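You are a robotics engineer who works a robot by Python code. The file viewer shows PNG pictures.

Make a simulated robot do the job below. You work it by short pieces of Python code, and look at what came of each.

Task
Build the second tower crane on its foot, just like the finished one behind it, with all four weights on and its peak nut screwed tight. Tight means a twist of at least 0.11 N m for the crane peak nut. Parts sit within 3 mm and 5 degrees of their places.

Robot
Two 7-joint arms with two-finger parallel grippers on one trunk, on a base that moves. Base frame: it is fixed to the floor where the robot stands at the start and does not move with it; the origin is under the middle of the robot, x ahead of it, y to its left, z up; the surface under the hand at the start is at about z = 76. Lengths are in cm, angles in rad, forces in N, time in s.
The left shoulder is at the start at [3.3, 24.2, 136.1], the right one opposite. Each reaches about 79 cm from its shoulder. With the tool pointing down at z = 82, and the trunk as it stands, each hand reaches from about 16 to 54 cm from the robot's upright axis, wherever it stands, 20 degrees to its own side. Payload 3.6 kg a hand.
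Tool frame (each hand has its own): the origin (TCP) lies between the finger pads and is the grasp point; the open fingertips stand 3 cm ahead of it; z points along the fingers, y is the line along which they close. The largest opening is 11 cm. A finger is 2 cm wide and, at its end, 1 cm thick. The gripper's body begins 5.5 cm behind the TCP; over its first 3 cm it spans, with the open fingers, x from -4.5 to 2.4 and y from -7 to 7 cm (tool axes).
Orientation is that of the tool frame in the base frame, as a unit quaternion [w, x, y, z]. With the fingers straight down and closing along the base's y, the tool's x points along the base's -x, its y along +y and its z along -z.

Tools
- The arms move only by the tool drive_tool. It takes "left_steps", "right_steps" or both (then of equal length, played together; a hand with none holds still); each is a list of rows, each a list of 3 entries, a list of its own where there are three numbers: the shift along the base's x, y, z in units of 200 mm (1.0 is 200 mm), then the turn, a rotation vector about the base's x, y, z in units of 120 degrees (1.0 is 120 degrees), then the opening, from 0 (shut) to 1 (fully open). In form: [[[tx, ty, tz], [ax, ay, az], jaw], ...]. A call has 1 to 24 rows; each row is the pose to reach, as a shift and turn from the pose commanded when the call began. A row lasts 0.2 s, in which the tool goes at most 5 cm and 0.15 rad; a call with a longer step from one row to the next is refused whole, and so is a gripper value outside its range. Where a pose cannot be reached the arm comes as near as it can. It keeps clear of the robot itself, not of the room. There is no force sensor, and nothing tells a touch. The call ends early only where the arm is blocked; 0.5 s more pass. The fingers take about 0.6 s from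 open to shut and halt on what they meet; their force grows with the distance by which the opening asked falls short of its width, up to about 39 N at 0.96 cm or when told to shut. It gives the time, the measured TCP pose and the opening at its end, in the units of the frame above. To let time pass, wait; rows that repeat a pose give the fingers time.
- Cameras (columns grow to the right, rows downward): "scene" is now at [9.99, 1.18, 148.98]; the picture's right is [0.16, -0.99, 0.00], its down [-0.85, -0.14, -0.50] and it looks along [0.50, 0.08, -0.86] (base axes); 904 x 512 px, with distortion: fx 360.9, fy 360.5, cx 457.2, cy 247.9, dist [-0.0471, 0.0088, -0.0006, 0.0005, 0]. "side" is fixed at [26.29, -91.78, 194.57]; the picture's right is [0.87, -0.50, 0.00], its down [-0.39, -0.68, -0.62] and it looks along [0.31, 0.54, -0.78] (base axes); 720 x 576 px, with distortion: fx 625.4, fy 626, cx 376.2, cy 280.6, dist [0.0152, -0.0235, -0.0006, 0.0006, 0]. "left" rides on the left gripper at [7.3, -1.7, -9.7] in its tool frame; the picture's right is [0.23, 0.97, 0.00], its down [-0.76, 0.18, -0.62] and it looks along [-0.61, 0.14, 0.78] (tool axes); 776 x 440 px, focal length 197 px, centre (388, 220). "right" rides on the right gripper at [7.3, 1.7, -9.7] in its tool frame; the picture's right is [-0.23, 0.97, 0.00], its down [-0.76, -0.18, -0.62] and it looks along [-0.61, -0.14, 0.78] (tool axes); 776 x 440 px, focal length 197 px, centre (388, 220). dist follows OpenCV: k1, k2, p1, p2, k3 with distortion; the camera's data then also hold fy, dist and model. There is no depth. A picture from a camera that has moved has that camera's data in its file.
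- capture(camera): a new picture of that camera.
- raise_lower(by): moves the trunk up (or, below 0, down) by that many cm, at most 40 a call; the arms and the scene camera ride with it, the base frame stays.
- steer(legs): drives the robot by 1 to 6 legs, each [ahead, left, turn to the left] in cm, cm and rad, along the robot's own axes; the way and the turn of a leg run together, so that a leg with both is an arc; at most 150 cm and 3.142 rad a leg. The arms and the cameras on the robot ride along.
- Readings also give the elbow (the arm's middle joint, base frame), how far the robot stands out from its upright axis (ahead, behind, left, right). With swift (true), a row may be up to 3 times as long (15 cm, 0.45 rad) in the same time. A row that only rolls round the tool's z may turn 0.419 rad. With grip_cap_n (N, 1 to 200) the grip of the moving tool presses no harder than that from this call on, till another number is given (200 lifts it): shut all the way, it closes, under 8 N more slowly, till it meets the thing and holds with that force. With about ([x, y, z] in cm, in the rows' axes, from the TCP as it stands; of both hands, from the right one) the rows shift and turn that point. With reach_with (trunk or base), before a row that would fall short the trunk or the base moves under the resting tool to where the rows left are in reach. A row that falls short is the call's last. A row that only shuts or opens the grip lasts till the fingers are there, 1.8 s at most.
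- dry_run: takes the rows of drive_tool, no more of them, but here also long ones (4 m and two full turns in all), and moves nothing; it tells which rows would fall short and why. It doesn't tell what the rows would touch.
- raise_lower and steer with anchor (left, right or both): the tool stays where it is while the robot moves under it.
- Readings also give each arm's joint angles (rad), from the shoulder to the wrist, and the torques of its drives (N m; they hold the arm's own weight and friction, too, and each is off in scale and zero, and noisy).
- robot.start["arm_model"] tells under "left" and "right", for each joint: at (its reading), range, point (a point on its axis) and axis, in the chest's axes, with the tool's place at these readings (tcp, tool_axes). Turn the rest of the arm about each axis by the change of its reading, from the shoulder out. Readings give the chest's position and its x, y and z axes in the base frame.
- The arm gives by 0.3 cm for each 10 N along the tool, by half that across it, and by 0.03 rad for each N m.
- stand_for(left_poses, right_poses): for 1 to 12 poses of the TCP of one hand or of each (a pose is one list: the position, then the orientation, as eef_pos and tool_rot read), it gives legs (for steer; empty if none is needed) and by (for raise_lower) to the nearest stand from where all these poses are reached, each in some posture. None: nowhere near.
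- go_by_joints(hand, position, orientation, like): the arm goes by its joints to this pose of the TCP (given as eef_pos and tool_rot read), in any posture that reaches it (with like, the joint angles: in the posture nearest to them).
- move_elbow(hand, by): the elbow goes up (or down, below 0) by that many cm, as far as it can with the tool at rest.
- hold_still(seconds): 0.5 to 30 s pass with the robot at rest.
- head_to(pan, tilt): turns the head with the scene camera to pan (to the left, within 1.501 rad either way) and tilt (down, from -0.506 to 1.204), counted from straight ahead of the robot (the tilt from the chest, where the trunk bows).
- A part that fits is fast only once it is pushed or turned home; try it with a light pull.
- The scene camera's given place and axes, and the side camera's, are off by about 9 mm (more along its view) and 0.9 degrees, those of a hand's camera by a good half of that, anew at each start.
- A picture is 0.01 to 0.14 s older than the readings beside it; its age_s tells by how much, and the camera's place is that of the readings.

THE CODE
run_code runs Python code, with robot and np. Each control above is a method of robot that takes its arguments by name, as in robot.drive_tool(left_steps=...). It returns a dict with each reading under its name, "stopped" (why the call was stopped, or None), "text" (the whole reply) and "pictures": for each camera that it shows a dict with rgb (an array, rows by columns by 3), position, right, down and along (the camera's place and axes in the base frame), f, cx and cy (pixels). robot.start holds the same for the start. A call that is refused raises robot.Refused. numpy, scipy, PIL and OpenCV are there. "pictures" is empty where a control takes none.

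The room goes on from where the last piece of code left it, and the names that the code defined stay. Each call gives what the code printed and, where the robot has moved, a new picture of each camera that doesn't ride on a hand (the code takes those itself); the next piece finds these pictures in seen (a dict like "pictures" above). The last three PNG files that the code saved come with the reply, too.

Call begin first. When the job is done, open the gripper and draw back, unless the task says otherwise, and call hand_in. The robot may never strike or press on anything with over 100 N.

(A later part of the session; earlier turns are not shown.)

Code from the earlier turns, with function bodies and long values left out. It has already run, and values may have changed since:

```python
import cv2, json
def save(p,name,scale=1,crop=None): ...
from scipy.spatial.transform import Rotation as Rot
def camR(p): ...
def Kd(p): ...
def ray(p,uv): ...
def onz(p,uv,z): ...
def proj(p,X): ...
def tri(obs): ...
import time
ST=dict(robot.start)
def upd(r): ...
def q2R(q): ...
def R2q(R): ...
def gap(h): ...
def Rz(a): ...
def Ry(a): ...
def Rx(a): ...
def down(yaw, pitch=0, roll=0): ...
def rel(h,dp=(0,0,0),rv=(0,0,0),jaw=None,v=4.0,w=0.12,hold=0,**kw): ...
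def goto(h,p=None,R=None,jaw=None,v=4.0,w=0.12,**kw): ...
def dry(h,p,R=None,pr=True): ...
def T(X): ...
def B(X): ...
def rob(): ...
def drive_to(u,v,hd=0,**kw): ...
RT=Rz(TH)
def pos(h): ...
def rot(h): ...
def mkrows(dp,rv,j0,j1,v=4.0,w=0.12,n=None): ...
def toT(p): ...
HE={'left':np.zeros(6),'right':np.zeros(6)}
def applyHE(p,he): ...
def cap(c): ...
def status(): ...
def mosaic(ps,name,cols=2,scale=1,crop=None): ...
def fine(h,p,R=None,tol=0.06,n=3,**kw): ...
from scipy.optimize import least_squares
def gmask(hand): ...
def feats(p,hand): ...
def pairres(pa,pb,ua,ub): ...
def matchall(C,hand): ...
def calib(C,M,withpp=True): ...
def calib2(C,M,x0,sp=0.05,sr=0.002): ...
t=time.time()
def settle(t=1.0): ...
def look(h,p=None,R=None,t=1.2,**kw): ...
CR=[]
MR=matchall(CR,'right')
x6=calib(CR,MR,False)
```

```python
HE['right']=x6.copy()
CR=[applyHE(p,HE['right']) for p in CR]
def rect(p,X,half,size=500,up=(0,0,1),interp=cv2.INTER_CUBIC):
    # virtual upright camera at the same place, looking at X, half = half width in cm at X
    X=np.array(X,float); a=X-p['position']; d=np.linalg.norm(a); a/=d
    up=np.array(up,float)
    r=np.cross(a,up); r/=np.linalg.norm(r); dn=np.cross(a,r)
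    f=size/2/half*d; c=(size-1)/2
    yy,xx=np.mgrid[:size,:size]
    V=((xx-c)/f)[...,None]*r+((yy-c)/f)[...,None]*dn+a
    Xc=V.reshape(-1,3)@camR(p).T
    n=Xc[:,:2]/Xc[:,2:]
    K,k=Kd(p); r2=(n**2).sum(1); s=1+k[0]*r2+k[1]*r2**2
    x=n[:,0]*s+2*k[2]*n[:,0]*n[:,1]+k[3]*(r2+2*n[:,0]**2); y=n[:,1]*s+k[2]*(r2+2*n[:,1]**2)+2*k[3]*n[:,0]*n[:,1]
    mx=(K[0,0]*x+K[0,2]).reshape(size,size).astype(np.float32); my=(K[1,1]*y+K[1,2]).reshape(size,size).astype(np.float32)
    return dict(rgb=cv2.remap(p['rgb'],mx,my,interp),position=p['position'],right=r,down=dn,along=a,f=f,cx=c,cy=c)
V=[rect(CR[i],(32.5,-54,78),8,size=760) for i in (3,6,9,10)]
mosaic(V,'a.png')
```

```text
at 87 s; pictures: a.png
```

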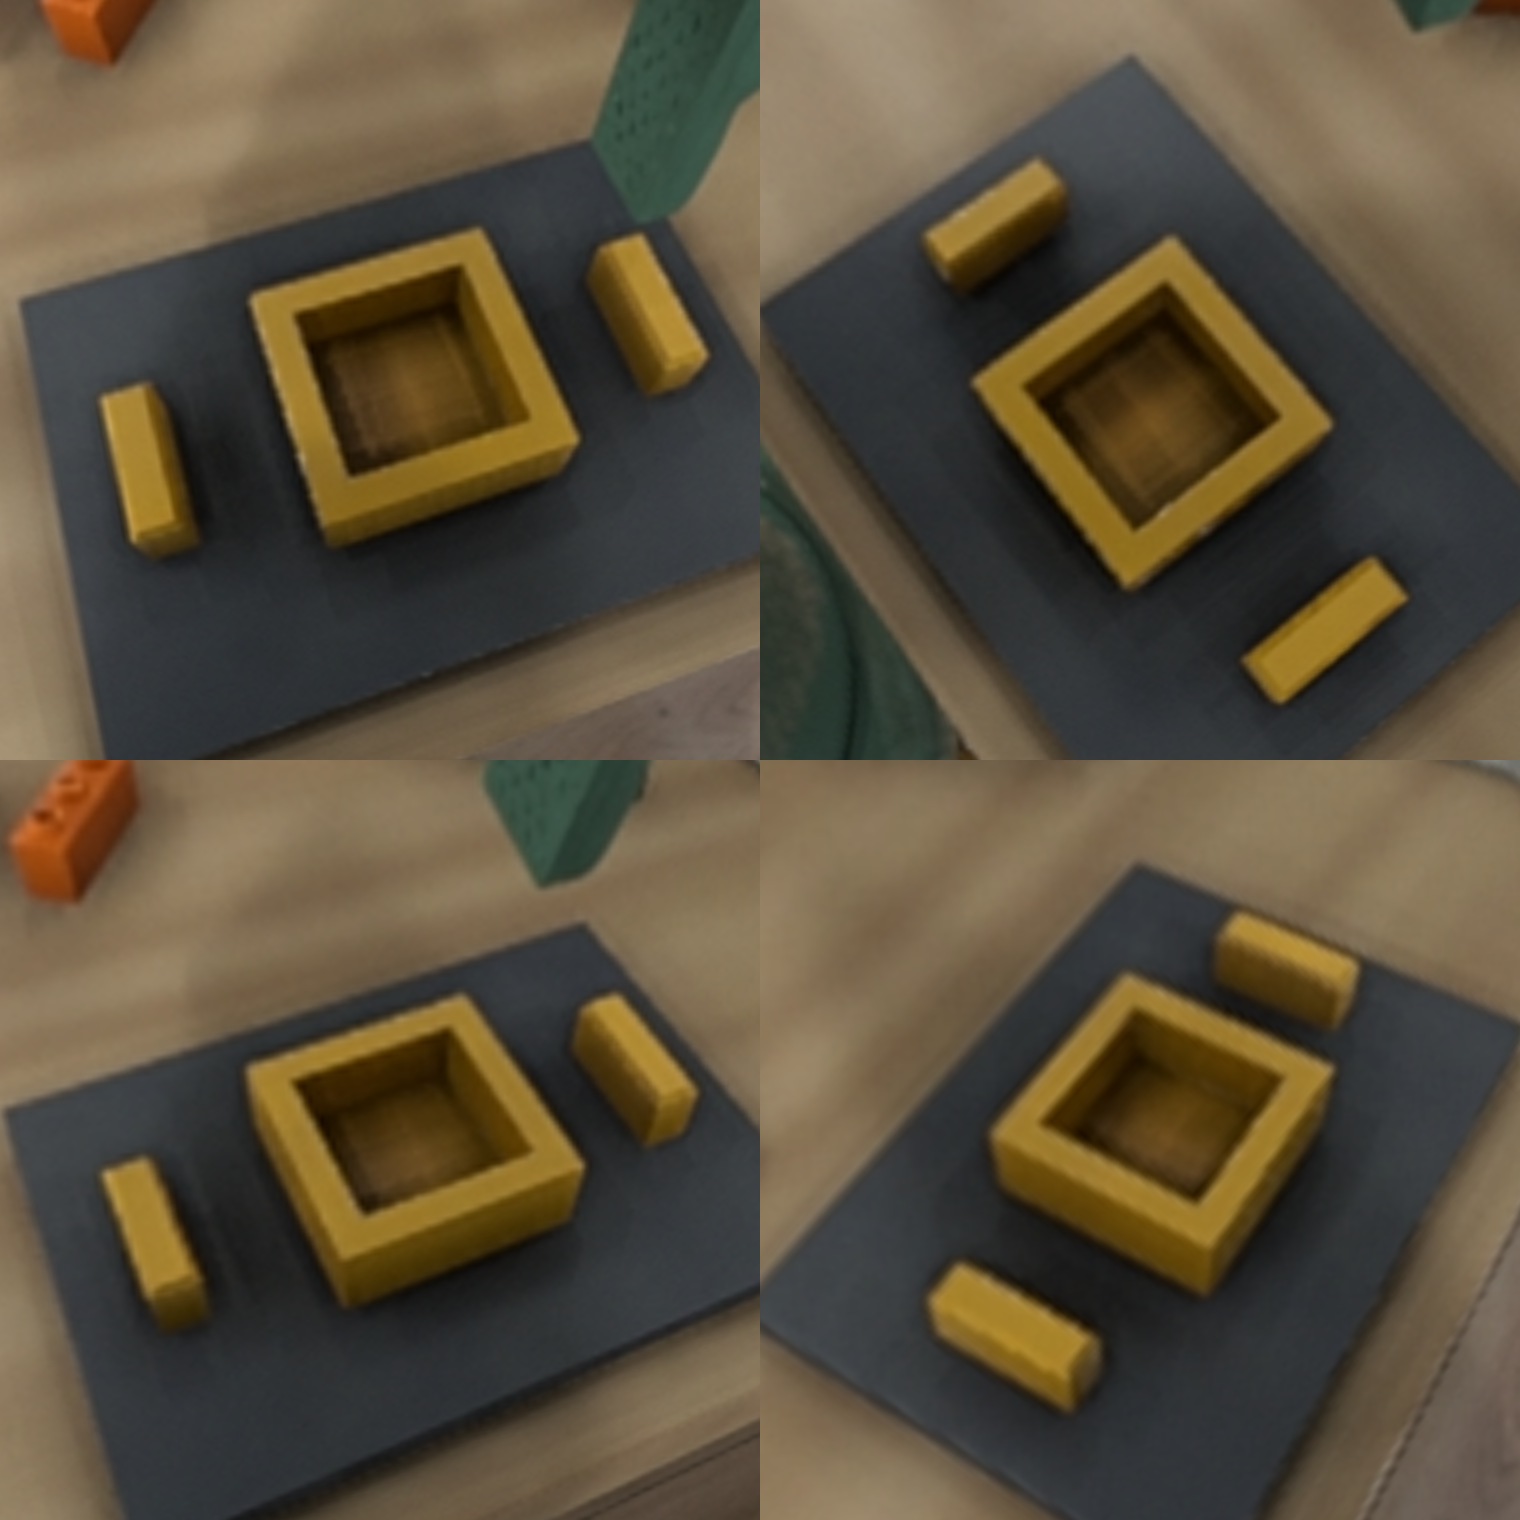

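```python
from scipy.ndimage import map_coordinates, gaussian_filter
def boxsegs(cx,cy,z0,z1,lx,ly,parts='tbv'):
    c=[(cx-lx/2,cy-ly/2),(cx+lx/2,cy-ly/2),(cx+lx/2,cy+ly/2),(cx-lx/2,cy+ly/2)]
    s=[]
    for i in range(4):
        a,b=c[i],c[(i+1)%4]
        if 't' in parts: s.append([(*a,z1),(*b,z1)])
        if 'b' in parts: s.append([(*a,z0),(*b,z0)])
        if 'v' in parts: s.append([(*a,z0),(*a,z1)])
    return s
def build(model,d):
    boxes,extra=model(d); s=[]
    for b in boxes: s+=boxsegs(*b)
    s+=extra
    return boxes,np.array(s,float)
def poseof(d): return np.array([d['x'],d['y'],d['z']]),Ry(d.get('ry',0))@Rx(d.get('rx',0))@Rz(d['yaw'])
def pproj(p,X):
    Xc=(X-p['position'])@camR(p).T
    if 'dist' in p: return proj(p,X)
    return Xc[:,:2]/Xc[:,2:]*p['f']+[p['cx'],p['cy']]
def occluded(o,Xs,boxes,eps=0.03):
    oc=np.zeros(len(Xs),bool); D=Xs-o
    for b in boxes:
        cx,cy,z0,z1,lx,ly=b[:6]
        lo=np.array([cx-lx/2,cy-ly/2,z0])+eps;hi=np.array([cx+lx/2,cy+ly/2,z1])-eps
        with np.errstate(divide='ignore',invalid='ignore'):
            t1=(lo-o)/D;t2=(hi-o)/D
        tn=np.minimum(t1,t2).max(1);tf=np.maximum(t1,t2).min(1)
        oc|=(tn<tf)&(tn<1)&(tf>0)
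    return oc
def greenmask(p):
    if 'gm' not in p:
        hsv=cv2.cvtColor(cv2.GaussianBlur(p['rgb'],(0,0),0.8),cv2.COLOR_RGB2HSV)
        m=((hsv[...,0]>55)&(hsv[...,0]<90)&(hsv[...,1]>55)).astype(np.uint8)
        m=cv2.morphologyEx(m,cv2.MORPH_OPEN,np.ones((3,3),np.uint8))
        p['gm']=cv2.dilate(m,np.ones((5,5),np.uint8))>0
    return p['gm']
def samples(p,model,d,step=2.0,margin=1.5,usemask=True):
    boxes,S=build(model,d); t,R=poseof(d); W=S@R.T+t
    o=(p['position']-t)@R
    idx=[];fr=[]
    a=pproj(p,W[:,0]);b=pproj(p,W[:,1]);L=np.linalg.norm(a-b,axis=1)
    for k in range(len(S)):
        if L[k]<2*margin+0.5 or L[k]>2000: continue
        n=max(1,int((L[k]-2*margin)/step)); f=(margin+(np.arange(n)+.5)/n*(L[k]-2*margin))/L[k]
        idx+=[k]*n; fr+=list(f)
    idx=np.array(idx,int);fr=np.array(fr)
    if len(idx)==0: return idx,fr,np.zeros((0,2)),np.zeros((0,2))
    X=S[idx,0]+(S[idx,1]-S[idx,0])*fr[:,None]
    ok=~occluded(o,X,boxes)
    Xw=X@R.T+t; uv=pproj(p,Xw); tn=(b-a)[idx]/L[idx,None]; nn=np.c_[-tn[:,1],tn[:,0]]
    H,Wd=p['rgb'].shape[:2]
    ok&=(uv[:,0]>4)&(uv[:,0]<Wd-5)&(uv[:,1]>4)&(uv[:,1]<H-5)&((Xw-p['position'])@p['along']>1)
    if usemask:
        gm=greenmask(p); ok&=~gm[np.clip(uv[:,1].round().astype(int),0,H-1),np.clip(uv[:,0].round().astype(int),0,Wd-1)]
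    return idx[ok],fr[ok],uv[ok],nn[ok]
def findedges(p,uv,nn,rng,thr=4):
    if 'fl' not in p: p['fl']=gaussian_filter(p['rgb'].astype(np.float32),(0.5,0.5,0))
    s=np.arange(-rng-0.75,rng+0.76,0.25); tn=np.c_[nn[:,1],-nn[:,0]]
    prof=0
    for o in(-1,0,1):
        Q=uv[:,None,:]+s[None,:,None]*nn[:,None,:]+o*tn[:,None,:]
        prof=prof+np.stack([map_coordinates(p['fl'][...,c],[Q[...,1],Q[...,0]],order=1,mode='nearest') for c in range(3)],-1)/3
    g=np.linalg.norm(prof[:,4:]-prof[:,:-4],axis=-1); ss=s[2:-2]
    pk=(g[:,1:-1]>=g[:,:-2])&(g[:,1:-1]>g[:,2:])
    sc=np.where(pk,g[:,1:-1]*np.exp(-0.5*(ss[1:-1]/(0.7*rng))**2),0)
    k=sc.argmax(1)+1; i=np.arange(len(k)); ok=(sc.max(1)>0)&(g[i,k]>thr)
    den=g[i,k-1]-2*g[i,k]+g[i,k+1]; off=ss[k]+0.25*0.5*(g[i,k-1]-g[i,k+1])/np.where(abs(den)<1e-6,-1,den)
    return off,ok,np.minimum(g[i,k]/20,1)
def fit(C,model,d,free,rngs=(5,3,2,1.5,1.5),he=None,pr=True,prior=None,usemask=True):
    d=dict(d); he=None if he is None else he.copy(); d0=dict(d)
    for rng in rngs:
        Q=C if he is None else [applyHE(p,he) for p in C]
        obs=[]
        for p,q in zip(C,Q):
            idx,fr,uv,nn=samples(q,model,d,usemask=usemask)
            if len(idx)==0: obs.append(None); continue
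            off,ok,w=findedges(q,uv,nn,rng)
            for k in('gm','fl'):
                if k in q: p[k]=q[k]
            obs.append((idx[ok],fr[ok],(uv+nn*off[:,None])[ok],nn[ok],w[ok]))
        def f(x,split=False):
            e=dict(d); e.update(zip(free,x)); _,S=build(model,e); t,R=poseof(e); W=S@R.T+t; out=[]
            for p,o in zip(C,obs):
                if o is None: continue
                q=p if he is None else applyHE(p,x[len(free):])
                X=W[o[0],0]+(W[o[0],1]-W[o[0],0])*o[1][:,None]
                out.append(((pproj(q,X)-o[2])*o[3]).sum(1)*o[4])
            if split: return out
            for k,sd in (prior or {}).items(): out.append([(e[k]-d0[k])/sd*0.3])
            return np.concatenate(out)
        x0=np.array([d[k] for k in free]+([] if he is None else list(he)),float)
        s=least_squares(f,x0,loss='soft_l1' if rng>2 else 'cauchy',f_scale=0.4,x_scale='jac',max_nfev=15)
        d.update(zip(free,map(float,s.x)))
        if he is not None: he=s.x[len(free):]
    if pr:
        print({k:round(d[k],3) for k in free},'n',len(s.fun),'med',np.round([np.median(abs(o)) if len(o) else -1 for o in f(s.x,True)],2))
        if he is not None: print('he',he[:3],np.degrees(he[3:]))
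    return d if he is None else (d,he)
def overlay(p,items,X,half,size=500,up=(0,0,1),col=(255,0,255)):
    v=rect(p,X,half,size,up); im=v['rgb'].copy()
    for model,d in items:
        idx,fr,uv,nn=samples(v,model,d,step=7,margin=0.5,usemask=False)
        for a in uv: cv2.circle(im,(int(a[0]*16),int(a[1]*16)),14,col,-1,cv2.LINE_AA,4)
    return im
def m_foot(d):
    bx=[(0,0,-d['t'],0,d['lx'],d['ly']),(0,0,0,d['h'],d['w'],d['w'])]
    for s in(-1,1): bx.append((0,s*d['py'],0,d['ph'],d['pl'],d['pw']))
    return bx,boxsegs(0,0,0,d['h'],d['wi'],d['wi'],'t')
V=[rect(CR[i],(32.5,-54,78),8,size=760) for i in (3,6,9,10)]
for nm,pts in [('o1',[(250,297),(975-760,382)]),]: pass
for nm,o in [('sock FL',[(0,(318,514)),(1,(975-760,382)),(2,(343,1259-760)),(3,(1210-760,1247-760))]),('sock BR',[(0,(483,230)),(1,(1332-760,424)),(2,(465,996-760)),(3,(1127-760,973-760))]),('plate BR',[(0,(591,139)),(2,(583,924-760)),(3,(1139-760,862-760))]),('plate BL',[(0,(21,300)),(1,(1132-760,56)),(2,(6,1109-760))])]:
    print(nm,tri([(V[i],uv) for i,uv in o]))
```

```text
sock FL (array([ 29.803, -52.03 ,  78.735]), [array([9.1, 5.7]), array([ 0.2, -7. ]), array([ 1. , -2.6]), array([-3. ,  2.2])])
sock BR (array([ 34.821, -57.235,  78.764]), [array([ 2. , -1.2]), array([-1.4, -1.9]), array([ 2.2, -0.3]), array([-1.6,  2. ])])
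plate BR (array([ 36.891, -61.334,  77.786]), [array([13.4, -0.9]), array([-12.2,  -3.1]), array([1.7, 5. ])])
plate BL (array([ 37.807, -46.907,  76.63 ]), [array([ 4.6, -0.7]), array([-1. , -3.7]), array([-0.7,  1.8])])
at 87 s; pictures: none, as the robot has not moved
```

```python
foot=dict(x=32.3,y=-54.6,z=76.6,yaw=0,t=0.6,lx=11,ly=15,h=2.1,w=5.1,wi=3.7,py=5.2,ph=1.6,pl=3.0,pw=0.9)
foot=fit(CR,m_foot,foot,['x','y','z','yaw','lx','ly','h','w','wi','py','ph','pl','pw'],rngs=(5,4,3,2))
foot,he=fit(CR,m_foot,foot,['x','y','z','yaw','t','lx','ly','h','w','wi','py','ph','pl','pw'],rngs=(2,1.5,1.5),he=HE['right'])
print(HE['right'][:3],np.degrees(HE['right'][3:]))
mosaic([overlay(applyHE(CR[i],he),[(m_foot,foot)],(32.5,-54.5,78),8,760) for i in (3,6,9,10)],'a.png')
```

```text
{'x': 32.245, 'y': -54.589, 'z': 76.823, 'yaw': -0.26, 'lx': 11.007, 'ly': 15.543, 'h': 2.088, 'w': 5.18, 'wi': 3.714, 'py': 5.593, 'ph': 1.653, 'pl': 3.158, 'pw': 0.927} n 8594 med [0.19 0.5  0.34 0.37 0.27 0.34 0.59 0.7  0.26 0.43 0.22 0.72 0.19 0.58 0.43]
{'x': 32.312, 'y': -54.607, 'z': 76.758, 'yaw': 0.341, 't': 0.367, 'lx': 10.941, 'ly': 15.472, 'h': 2.149, 'w': 5.144, 'wi': 3.681, 'py': 5.549, 'ph': 1.702, 'pl': 3.127, 'pw': 0.92} n 8653 med [0.18 0.32 0.42 0.21 0.26 0.28 0.45 0.24 0.24 0.24 0.29 0.56 0.17 0.41 0.41]
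he [-0.516 -0.1    0.563] [ 0.018  1.431 -0.359]
[-0.295 -0.206  0.364] [-0.314  0.844  0.025]
at 87 s; pictures: a.png
```

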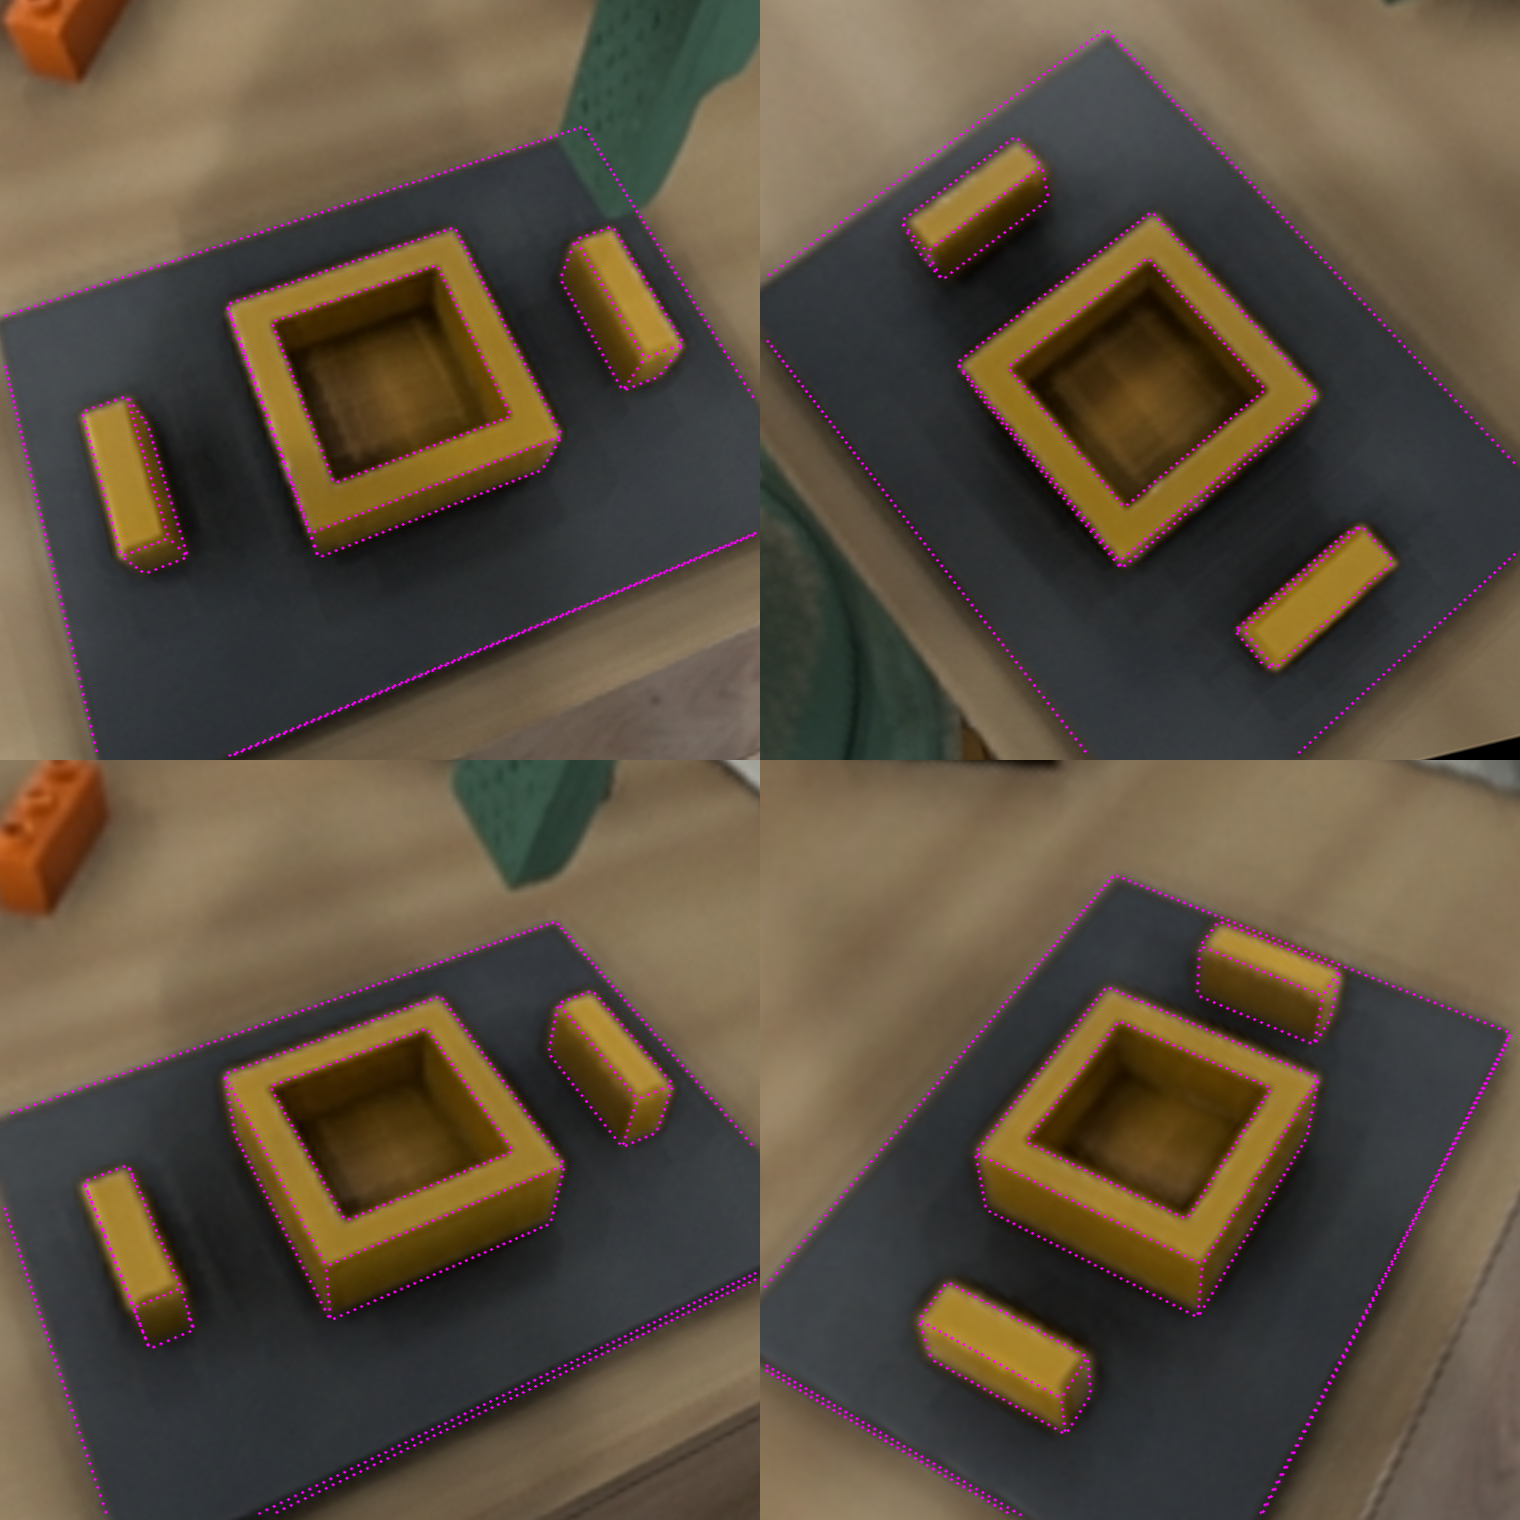

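```python
def fixpp(p):
    p['cx']=387.5;p['cy']=219.5; return p
_cap=cap
def cap(c):
    p=_cap(c)
    if c in('left','right'): fixpp(p); p['gap']=gap(c)
    return p
CR=[fixpp(p) for p in CR]
def joint(C,M,model,d,free,he,sp=0.03,sr=0.002,iters=8,extra=None):
    n=len(C); dx=np.zeros((n,6)); he=he.copy(); d=dict(d); nf=len(free)
    N=[(i,j,np.c_[(a-[387.5,219.5])/196.7,np.ones(len(a))],np.c_[(b-[387.5,219.5])/196.7,np.ones(len(b))]) for i,j,a,b in M]
    eps=np.array([1e-3]*3+[1e-5]*3)
    def pr(qi,qj,a,b):
        Ri,Rj=camR(qi),camR(qj); va=a@Ri;vb=b@Rj;t=qj['position']-qi['position']
        n1=np.cross(t,va);n2=np.cross(t,vb)
        return (n1*vb).sum(1)/np.sqrt(((n1@Rj.T)[:,:2]**2).sum(1)+((n2@Ri.T)[:,:2]**2).sum(1))*196.7
    for it in range(iters):
        Q=[applyHE(p,he+dx[k]) for k,p in enumerate(C)]
        Qd=[[applyHE(p,he+dx[k]+np.eye(6)[m]*eps) for m in range(6)] for k,p in enumerate(C)]
        NP=6+6*n+nf; H=np.zeros((NP,NP)); g=np.zeros(NP); allr=[];alle=[]
        def add(J,r,w):
            nonlocal H,g
            H+=J.T@(J*w[:,None]); g+=J.T@(r*w)
        for i,j,a,b in N:
            r=pr(Q[i],Q[j],a,b); J=np.zeros((len(r),NP))
            for m in range(6):
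                J[:,6+6*i+m]=(pr(Qd[i][m],Q[j],a,b)-r)/eps[m]; J[:,6+6*j+m]=(pr(Q[i],Qd[j][m],a,b)-r)/eps[m]
            J[:,:6]=J[:,6+6*i:12+6*i]+J[:,6+6*j:12+6*j]
            add(J,r,1/(1+(r/0.4)**2)/0.5**2); allr.append(r)
        for k in range(n):
            idx,fr,uv,nn=samples(Q[k],model,d)
            if len(idx)==0: continue
            off,ok,w=findedges(Q[k],uv,nn,2.5 if it<3 else 1.5); idx,fr,tg,nn,w=idx[ok],fr[ok],(uv+nn*off[:,None])[ok],nn[ok],w[ok]
            def er(q,e):
                _,S=build(model,e);t,R=poseof(e);W=S@R.T+t
                return ((pproj(q,W[idx,0]+(W[idx,1]-W[idx,0])*fr[:,None])-tg)*nn).sum(1)
            r=er(Q[k],d);J=np.zeros((len(r),NP))
            for m in range(6): J[:,6+6*k+m]=J[:,m]=(er(Qd[k][m],d)-r)/eps[m]
            for m,key in enumerate(free): J[:,6+6*n+m]=(er(Q[k],{**d,key:d[key]+1e-3})-r)/1e-3
            add(J,r,w**2/(1+(r/0.4)**2)/0.8**2); alle.append(r)
        if extra is not None:
            r=extra(he);J=np.zeros((len(r),NP))
            for m in range(6): J[:,m]=(extra(he+np.eye(6)[m]*eps)-r)/eps[m]
            add(J,r,np.ones(len(r)))
        pw=np.tile([1/sp**2]*3+[1/sr**2]*3,n); H[6:6+6*n,6:6+6*n]+=np.diag(pw); g[6:6+6*n]+=pw*dx.ravel()
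        s=-np.linalg.solve(H+1e-6*np.eye(NP),g); he+=s[:6]; dx+=s[6:6+6*n].reshape(n,6)
        for m,key in enumerate(free): d[key]+=float(s[6+6*n+m])
    sd=np.sqrt(np.diag(np.linalg.inv(H)))
    print('med',np.median(abs(np.concatenate(allr))),np.median(abs(np.concatenate(alle))))
    print('he',he[:3],np.degrees(he[3:]),'sd',sd[:3],np.degrees(sd[3:6]));print({k:round(d[k],3) for k in free})
    print('noise rms',dx[:,:3].std(0),np.degrees(dx[:,3:].std(0)))
    return he,d,dx
he,foot,dx=joint(CR,MR,m_foot,foot,['x','y','z','yaw','lx','ly','h','w','wi','py','ph','pl','pw'],HE['right'])
print(np.c_[dx[:,:3],np.degrees(dx[:,3:])])
goto('right',(36,-57,100),down(-80))
FG=[]
for j in (1.0,0.7,0.4,0.15,0.0):
    rel('right',jaw=j,hold=4); settle(0.6); FG.append(cap('right')); print(gap('right'))
rel('right',jaw=1.0,hold=3)
goto('right',(33,-48,100),down(0))
mosaic([FG[i] for i in (0,2,3,4)],'a.png',2,2.5,(240,130,560,310))
```

```text
med 0.2109158097686336 0.1776113063097302
he [-0.365 -0.291  0.439] [-0.256  0.813  0.242] sd [0.021 0.029 0.046] [0.046 0.075 0.091]
{'x': 32.261, 'y': -54.591, 'z': 76.695, 'yaw': -0.462, 'lx': 10.967, 'ly': 15.553, 'h': 2.083, 'w': 5.203, 'wi': 3.715, 'py': 5.593, 'ph': 1.623, 'pl': 3.168, 'pw': 0.966}
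noise rms [0.04  0.029 0.046] [0.078 0.075 0.048]
[[-0.026 -0.071  0.046 -0.068 -0.035 -0.025]
 [-0.062 -0.022 -0.019  0.017 -0.047 -0.035]
 [ 0.04   0.022 -0.013  0.095 -0.028  0.039]
 [-0.038 -0.007  0.071 -0.073 -0.045  0.054]
 [-0.043 -0.025  0.018  0.039  0.046  0.083]
 [-0.048  0.036  0.011 -0.073 -0.015  0.022]
 [ 0.028  0.022  0.024 -0.191  0.027 -0.012]
 [ 0.056  0.001 -0.083 -0.03   0.12  -0.017]
 [ 0.036  0.025 -0.005  0.01   0.062 -0.026]
 [-0.033  0.003  0.006 -0.011 -0.02  -0.04 ]
 [ 0.035  0.045 -0.021  0.102  0.014 -0.077]
 [ 0.058  0.016 -0.114  0.008 -0.08   0.091]
 [ 0.006 -0.006  0.032  0.01   0.044 -0.056]
 [-0.031  0.     0.034  0.048 -0.175 -0.024]
 [ 0.023 -0.04   0.014  0.119  0.13   0.024]]
11.01
7.7
4.43
1.68
0.01
at 104 s; pictures: scene, side, a.png
```

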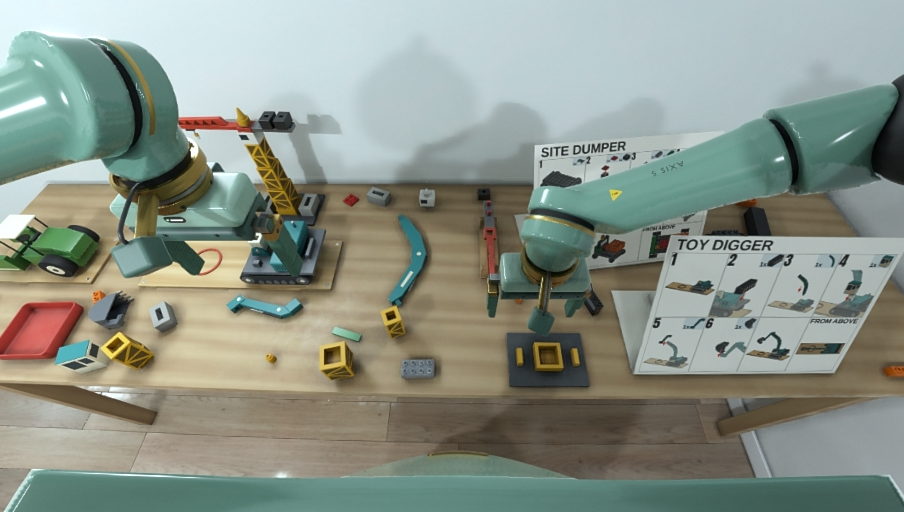

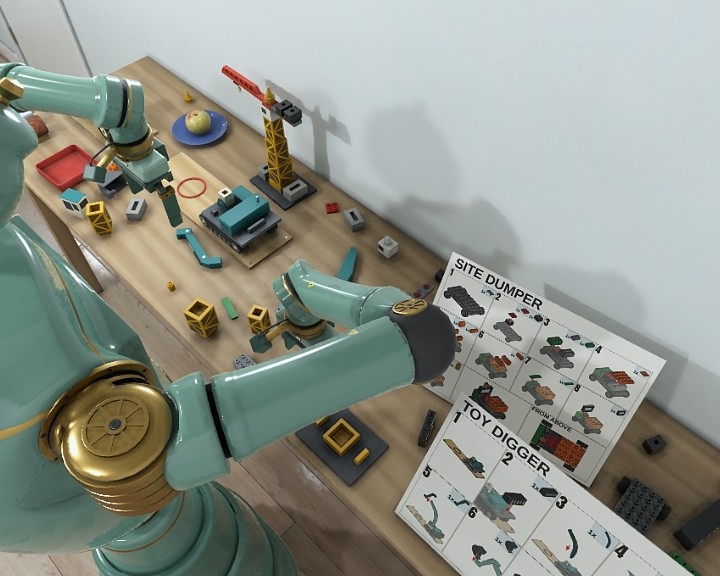

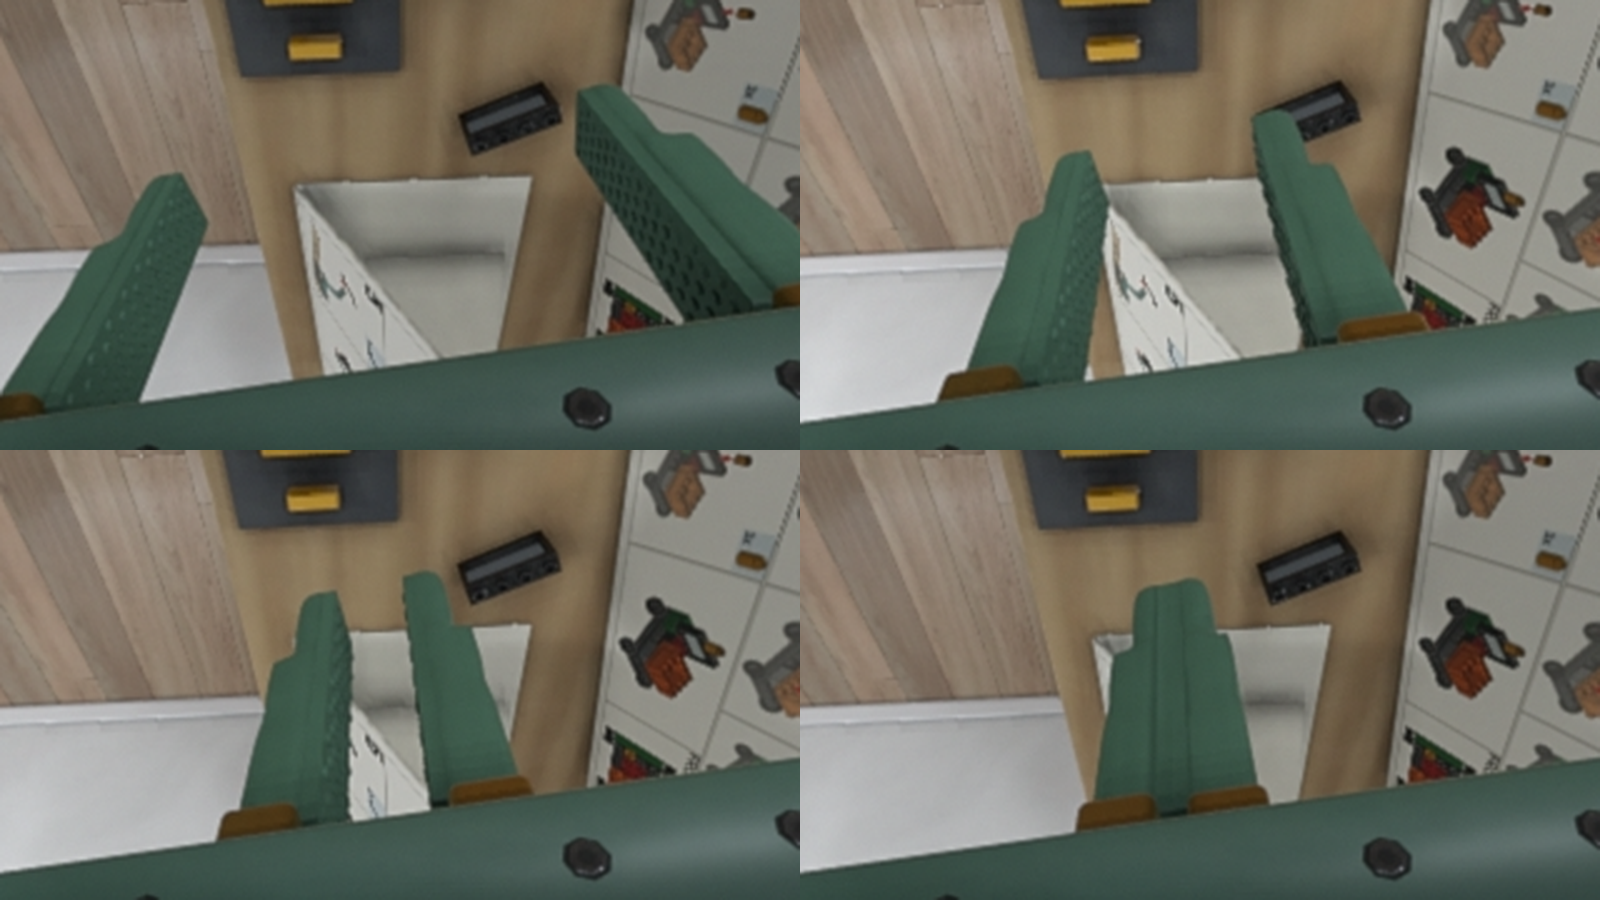

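```python
HE['right']=he.copy()
CR=[applyHE(p,he) for p in CR]
# nominal mount in tool frame, averaged
def mount(C):
    t=np.mean([(p['position0']-p['tp'])@p['tR'] for p in C],0)
    R=Rot.from_matrix([ (np.array([p['right0'],p['down0'],p['along0']])@p['tR']) for p in C]).mean().as_matrix()
    print('mount',t,'sd',np.std([(p['position0']-p['tp'])@p['tR'] for p in C],0)); return t,R
MNT={'right':mount(CR)}
def toolcam(p):
    t,R=MNT[p['hand']]
    q={k:v for k,v in p.items()}; q['position0']=t; q['right0'],q['down0'],q['along0']=R
    return applyHE(q,HE[p['hand']])
def m_fing(d):
    g=d['g'];return [(0,s*(g/2+0.5),-3,3,2,1,'bt v') for s in(-1,1)],[]
ims=[]
for p in (FG[0],FG[2],FG[3],FG[4]):
    q=toolcam(p); ims.append(overlay(q,[(m_fing,dict(x=0,y=0,z=0,yaw=0,g=p['gap']))],(0,0,1.5),8 if p['gap']>5 else 4,760,up=(0,0,-1)))
mosaic(ims,'a.png')
```

```text
mount [ 7.261  1.718 -9.643] sd [0.068 0.071 0.099]
at 104 s; pictures: a.png
```

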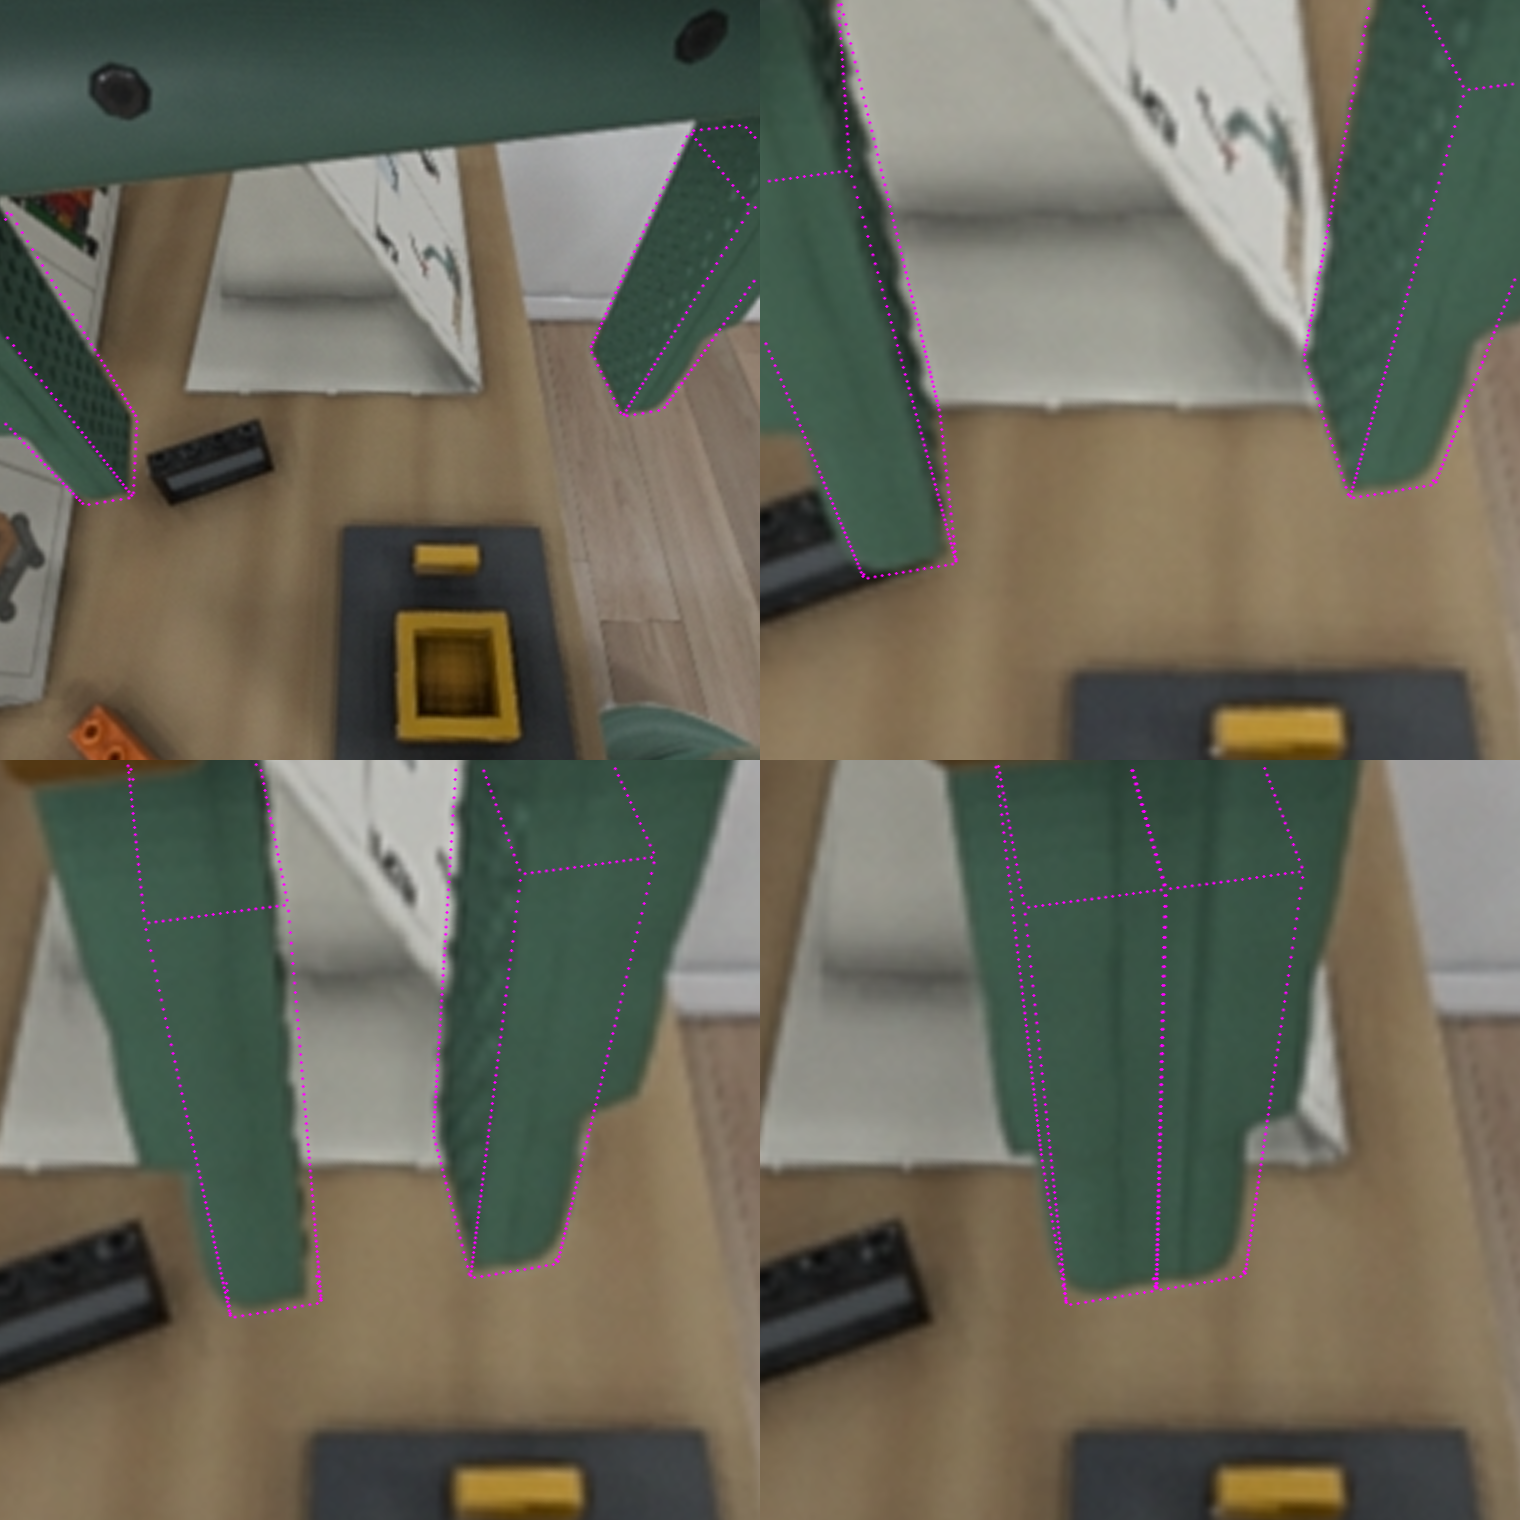

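```python
dev=np.array([((p['position0']-p['tp'])@p['tR']-MNT['right'][0])@MNT['right'][1].T for p in CR])
print(np.c_[dev,dx[:,:3]])
print([np.corrcoef(dev[:,i],dx[:,i])[0,1] for i in range(3)])
for k in range(3):
    rel('right',(0,0,-3 if k%2==0 else 3))
    for i in range(6):
        p=cap('right'); print(ST['time_s'],pos('right'),p['position0'],(p['position0']-p['tp'])@p['tR'],T(ST['chest position']))
        settle(0.5)
```

```text
[[ 0.108  0.107 -0.06  -0.026 -0.071  0.046]
 [ 0.065  0.086 -0.057 -0.062 -0.022 -0.019]
 [-0.044 -0.029  0.014  0.04   0.022 -0.013]
 [ 0.046  0.072 -0.144 -0.038 -0.007  0.071]
 [-0.002  0.02  -0.067 -0.043 -0.025  0.018]
 [ 0.06   0.093  0.019 -0.048  0.036  0.011]
 [-0.111 -0.139  0.006  0.028  0.022  0.024]
 [-0.107  0.019  0.204  0.056  0.001 -0.083]
 [-0.008 -0.039  0.047  0.036  0.025 -0.005]
 [ 0.062  0.01  -0.023 -0.033  0.003  0.006]
 [-0.082 -0.023 -0.019  0.035  0.045 -0.021]
 [-0.014 -0.124  0.2    0.058  0.016 -0.114]
 [ 0.087 -0.073 -0.025  0.006 -0.006  0.032]
 [ 0.023 -0.066 -0.113 -0.031  0.     0.034]
 [-0.083  0.087  0.017  0.023 -0.04   0.014]]
[np.float64(-0.7239909020289256), np.float64(-0.5295175619691862), np.float64(-0.8878562414871306)]
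104.6 [ 33.009 -48.134  96.79 ] [ 25.853 -46.333 106.64 ] [ 7.21   1.717 -9.826] [ -1.431 -36.967 136.27 ]
105.1 [ 32.968 -48.132  96.82 ] [ 25.749 -46.333 106.67 ] [ 7.263  1.764 -9.824] [ -1.45  -36.961 136.27 ]
105.6 [ 32.968 -48.132  96.83 ] [ 25.758 -46.336 106.68 ] [ 7.237  1.744 -9.839] [ -1.447 -36.952 136.27 ]
106.1 [ 32.968 -48.132  96.83 ] [ 25.758 -46.336 106.68 ] [ 7.237  1.744 -9.839] [ -1.447 -36.952 136.27 ]
106.6 [ 32.971 -48.123  96.83 ] [ 25.761 -46.326 106.68 ] [ 7.234  1.758 -9.839] [ -1.447 -36.952 136.27 ]
107.1 [ 32.971 -48.123  96.83 ] [ 25.761 -46.326 106.68 ] [ 7.234  1.758 -9.839] [ -1.447 -36.952 136.27 ]
108.2 [ 32.898 -48.226  99.97 ] [ 25.486 -46.441 109.55 ] [ 7.435  1.749 -9.569] [ -1.498 -36.947 136.28 ]
108.7 [ 32.943 -48.25   99.95 ] [ 25.723 -46.314 109.58 ] [ 7.243  1.898 -9.62 ] [ -1.466 -36.946 136.27 ]
109.2 [ 32.945 -48.24   99.94 ] [ 25.726 -46.305 109.57 ] [ 7.243  1.898 -9.62 ] [ -1.456 -36.949 136.27 ]
109.7 [ 32.918 -48.263  99.79 ] [ 25.735 -46.308 109.57 ] [ 7.206  1.917 -9.77 ] [ -1.447 -36.952 136.27 ]
110.2 [ 32.918 -48.263  99.79 ] [ 25.735 -46.308 109.57 ] [ 7.206  1.917 -9.77 ] [ -1.447 -36.952 136.27 ]
110.8 [ 32.918 -48.263  99.79 ] [ 25.735 -46.308 109.57 ] [ 7.206  1.917 -9.77 ] [ -1.447 -36.952 136.27 ]
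111.9 [ 32.964 -48.214  96.91 ] [ 25.721 -46.22  106.71 ] [ 7.293  1.926 -9.777] [ -1.425 -36.948 136.27 ]
112.4 [ 32.961 -48.224  97.01 ] [ 25.701 -46.318 106.72 ] [ 7.303  1.876 -9.683] [ -1.447 -36.952 136.27 ]
112.9 [ 32.961 -48.224  97.01 ] [ 25.701 -46.318 106.72 ] [ 7.303  1.876 -9.683] [ -1.447 -36.952 136.27 ]
113.4 [ 32.961 -48.224  97.01 ] [ 25.701 -46.318 106.72 ] [ 7.303  1.876 -9.683] [ -1.447 -36.952 136.27 ]
113.9 [ 32.961 -48.224  97.01 ] [ 25.701 -46.318 106.72 ] [ 7.302  1.871 -9.685] [ -1.447 -36.952 136.27 ]
114.4 [ 32.961 -48.224  97.01 ] [ 25.701 -46.318 106.72 ] [ 7.302  1.871 -9.685] [ -1.447 -36.952 136.27 ]
at 115 s; pictures: scene, side
```

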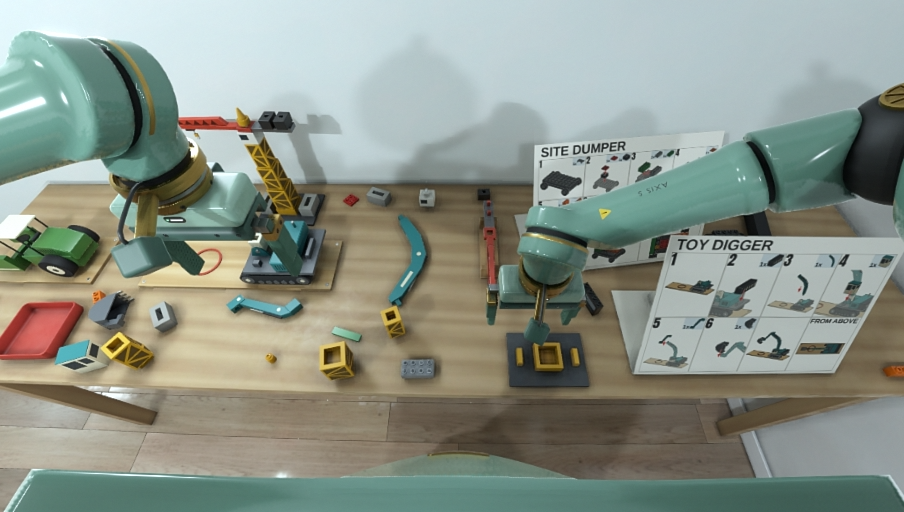

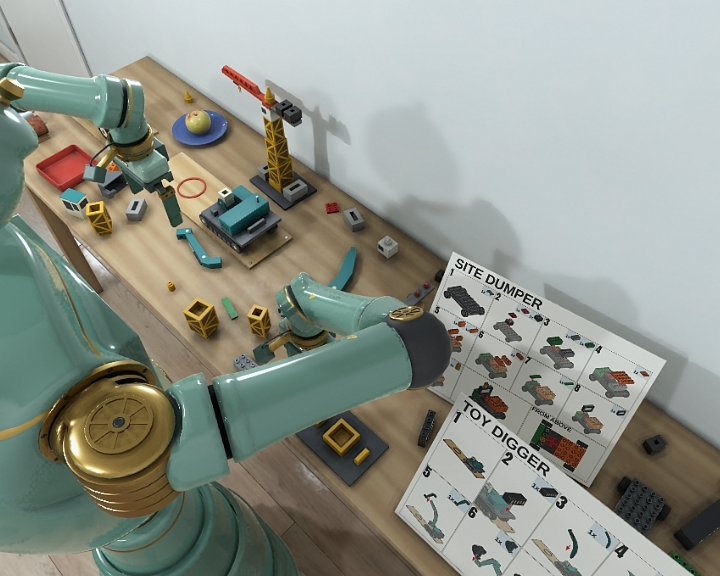

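```python
MNT['right']=(np.array([7.3,1.71,-9.68]),MNT['right'][1])
Mi=np.diag([1.,-1,1]); MNT['left']=(np.array([7.3,-1.71,-9.68]),np.diag([-1.,1,1])@MNT['right'][1]@Mi)
def avgpose(p):
    t,R=MNT[p['hand']]
    if 'avg' in p: return p
    p['avg']=True
    p['position0']=0.5*(p['position0']+p['tp']+p['tR']@t)
    Ra=Rot.from_matrix([np.array([p['right0'],p['down0'],p['along0']]),R@p['tR'].T]).mean().as_matrix()
    p['right0'],p['down0'],p['along0']=Ra
    p['tR']=Ra.T@R; p['tp']=p['position0']-p['tR']@t
    return p
def cap(c):
    p=_cap(c)
    if c in('left','right'): fixpp(p); p['gap']=gap(c); p=applyHE(avgpose(p),HE[c])
    return p
print(MNT['left'][1])
CR=[avgpose(p) for p in CR]
he,foot,dx=joint(CR,MR,m_foot,foot,['x','y','z','yaw','lx','ly','h','w','wi','py','ph','pl','pw'],HE['right'],sp=0.035,sr=0.0015,iters=5)
def P7(p,R): return [float(x) for x in B(p)]+R2q(RT@R)
for nm,p,R in [('bal1',(77,-13.6,79.5),down(0)),('bal1 yaw-90',(77,-13.6,79.5),down(-90)),('cw1',(77,-42,79.5),down(0)),('cw2',(74.4,-98.7,79.5),down(0)),('cw2 -90',(74.4,-98.7,79.5),down(-90)),('nut',(76,57.5,79.5),down(0)),('bal1 tilt',(77,-13.6,79.5),down(0,25))]:
    r=robot.stand_for(right_poses=[P7(p,R)]); print(nm,r['text'])
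```

```text
[[ 0.227  0.974  0.001]
 [-0.762  0.178 -0.623]
 [-0.607  0.141  0.782]]
med 0.21146259305866336 0.17207574099301723
he [-0.396 -0.324  0.462] [-0.311  0.896  0.135] sd [0.021 0.033 0.051] [0.041 0.066 0.081]
{'x': 32.268, 'y': -54.625, 'z': 76.665, 'yaw': -0.325, 'lx': 10.979, 'ly': 15.567, 'h': 2.075, 'w': 5.21, 'wi': 3.72, 'py': 5.598, 'ph': 1.591, 'pl': 3.178, 'pw': 0.983}
noise rms [0.029 0.031 0.026] [0.048 0.05  0.035]
bal1 legs: [[15.0, 7.5, 0.0], [0.0, 0.0, 1.047]]
by: -20.0
bal1 yaw-90 legs: [[15.0, 7.5, 0.0], [0.0, 0.0, 1.047]]
by: -20.0
cw1 legs: [[15.0, 7.5, 0.0], [0.0, 0.0, 0.524]]
by: -20.0
cw2 legs: [[15.0, -30.0, 0.0], [0.0, 0.0, 0.524]]
by: -20.0
cw2 -90 legs: [[15.0, -30.0, 0.0], [0.0, 0.0, 0.524]]
by: -20.0
nut legs: [[15.0, 82.5, 0.0], [0.0, 0.0, 1.047]]
by: -20.0
bal1 tilt legs: [[7.5, 15.0, 0.0], [0.0, 0.0, 0.524]]
by: -30.0
at 115 s; pictures: scene, side
```

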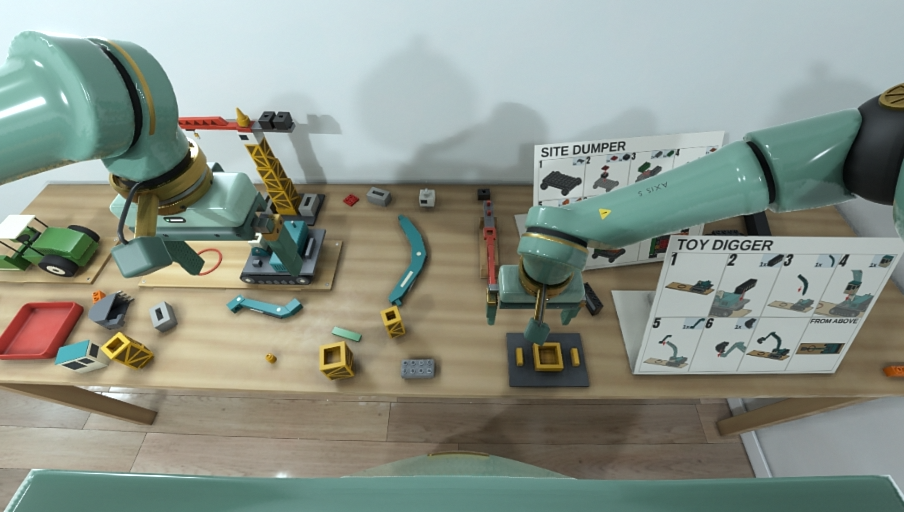

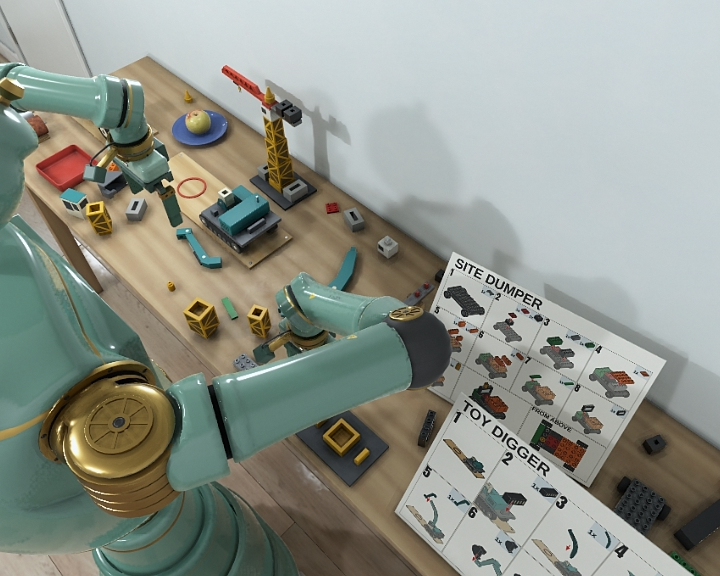

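```python
HE['right']=he.copy(); CR=[applyHE(p,he) for p in CR]
goto('right',(28,-55,113),down(0)); goto('right',(22,-72,113),down(-20))
goto('left',(32,-35,108),down(0))
CL=[]
for p,y,pi,ro in [((33,-48,104),0,0,0),((35,-50,96),0,0,0),((33,-52,90),0,0,0),((33,-53,86),-20,0,0),((32,-52,89),-45,0,0),((32,-52,89),-75,0,0),((32,-50,92),-45,-20,0),((32,-50,92),0,-22,0),((30,-50,90),-45,25,0),((32,-46,92),0,0,-25),((35,-49,93),-30,0,12),((33,-49,91),30,0,0),((33,-49,92),55,0,0)]:
    CL.append(look('left',p,down(y,pi,ro)))
goto('left',(33,-45,100),down(0))
status()
ML=matchall(CL,'left'); xl=calib(CL,ML,False)
hl,ft2,dx=joint(CL,ML,m_foot,foot,['x','y','z','yaw'],xl,sp=0.035,sr=0.0015,iters=7)
mosaic([overlay(applyHE(CL[i],hl),[(m_foot,ft2)],(32.5,-54.5,78),8,500) for i in (3,5,8,9)],'a.png')
```

```text
goto left off 4.29 0.353 [ 32.922 -51.841  90.13 ]
goto left off 3.63 0.614 [ 31.978 -52.054  89.01 ]
goto left off 3.59 1.333 [ 31.939 -52.011  89.03 ]
t 154.5 robot [ -2.876 -37.247  -0.098] chest [ -1.296 -37.144 136.62 ] travel [-47.9, 28.4]
left [ 32.831 -44.817 100.12 ] z [ 0.01  -0.003 -1.   ] y [-0.     1.    -0.003] gap 11.0 elbow [ 28.81  -16.379 124.02 ] q [1.199, -0.023, -1.672, 1.466, 1.696, -1.733, 2.063]
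right [ 21.833 -71.863 112.85 ] z [-0.001  0.003 -1.   ] y [0.342 0.94  0.002] gap 11.01 elbow [  1.462 -92.217 134.96 ] q [2.108, 1.644, -2.267, 2.51, -2.306, 1.787, -2.459]
5703 med 0.23283590586644543 -> 0.10779021724251392 x [0.028 0.527 0.677] [0.853 0.393 0.038] [] sd [0.009 0.02  0.024 0.    0.001 0.001]
med 0.12271108538403336 0.17333257943391933
he [0.024 0.529 0.628] [0.87  0.374 0.233] sd [0.012 0.013 0.013] [0.04  0.068 0.08 ]
{'x': 32.322, 'y': -54.717, 'z': 76.911, 'yaw': -0.482}
noise rms [0.028 0.029 0.037] [0.052 0.036 0.054]
at 154 s; pictures: scene, side, a.png
```

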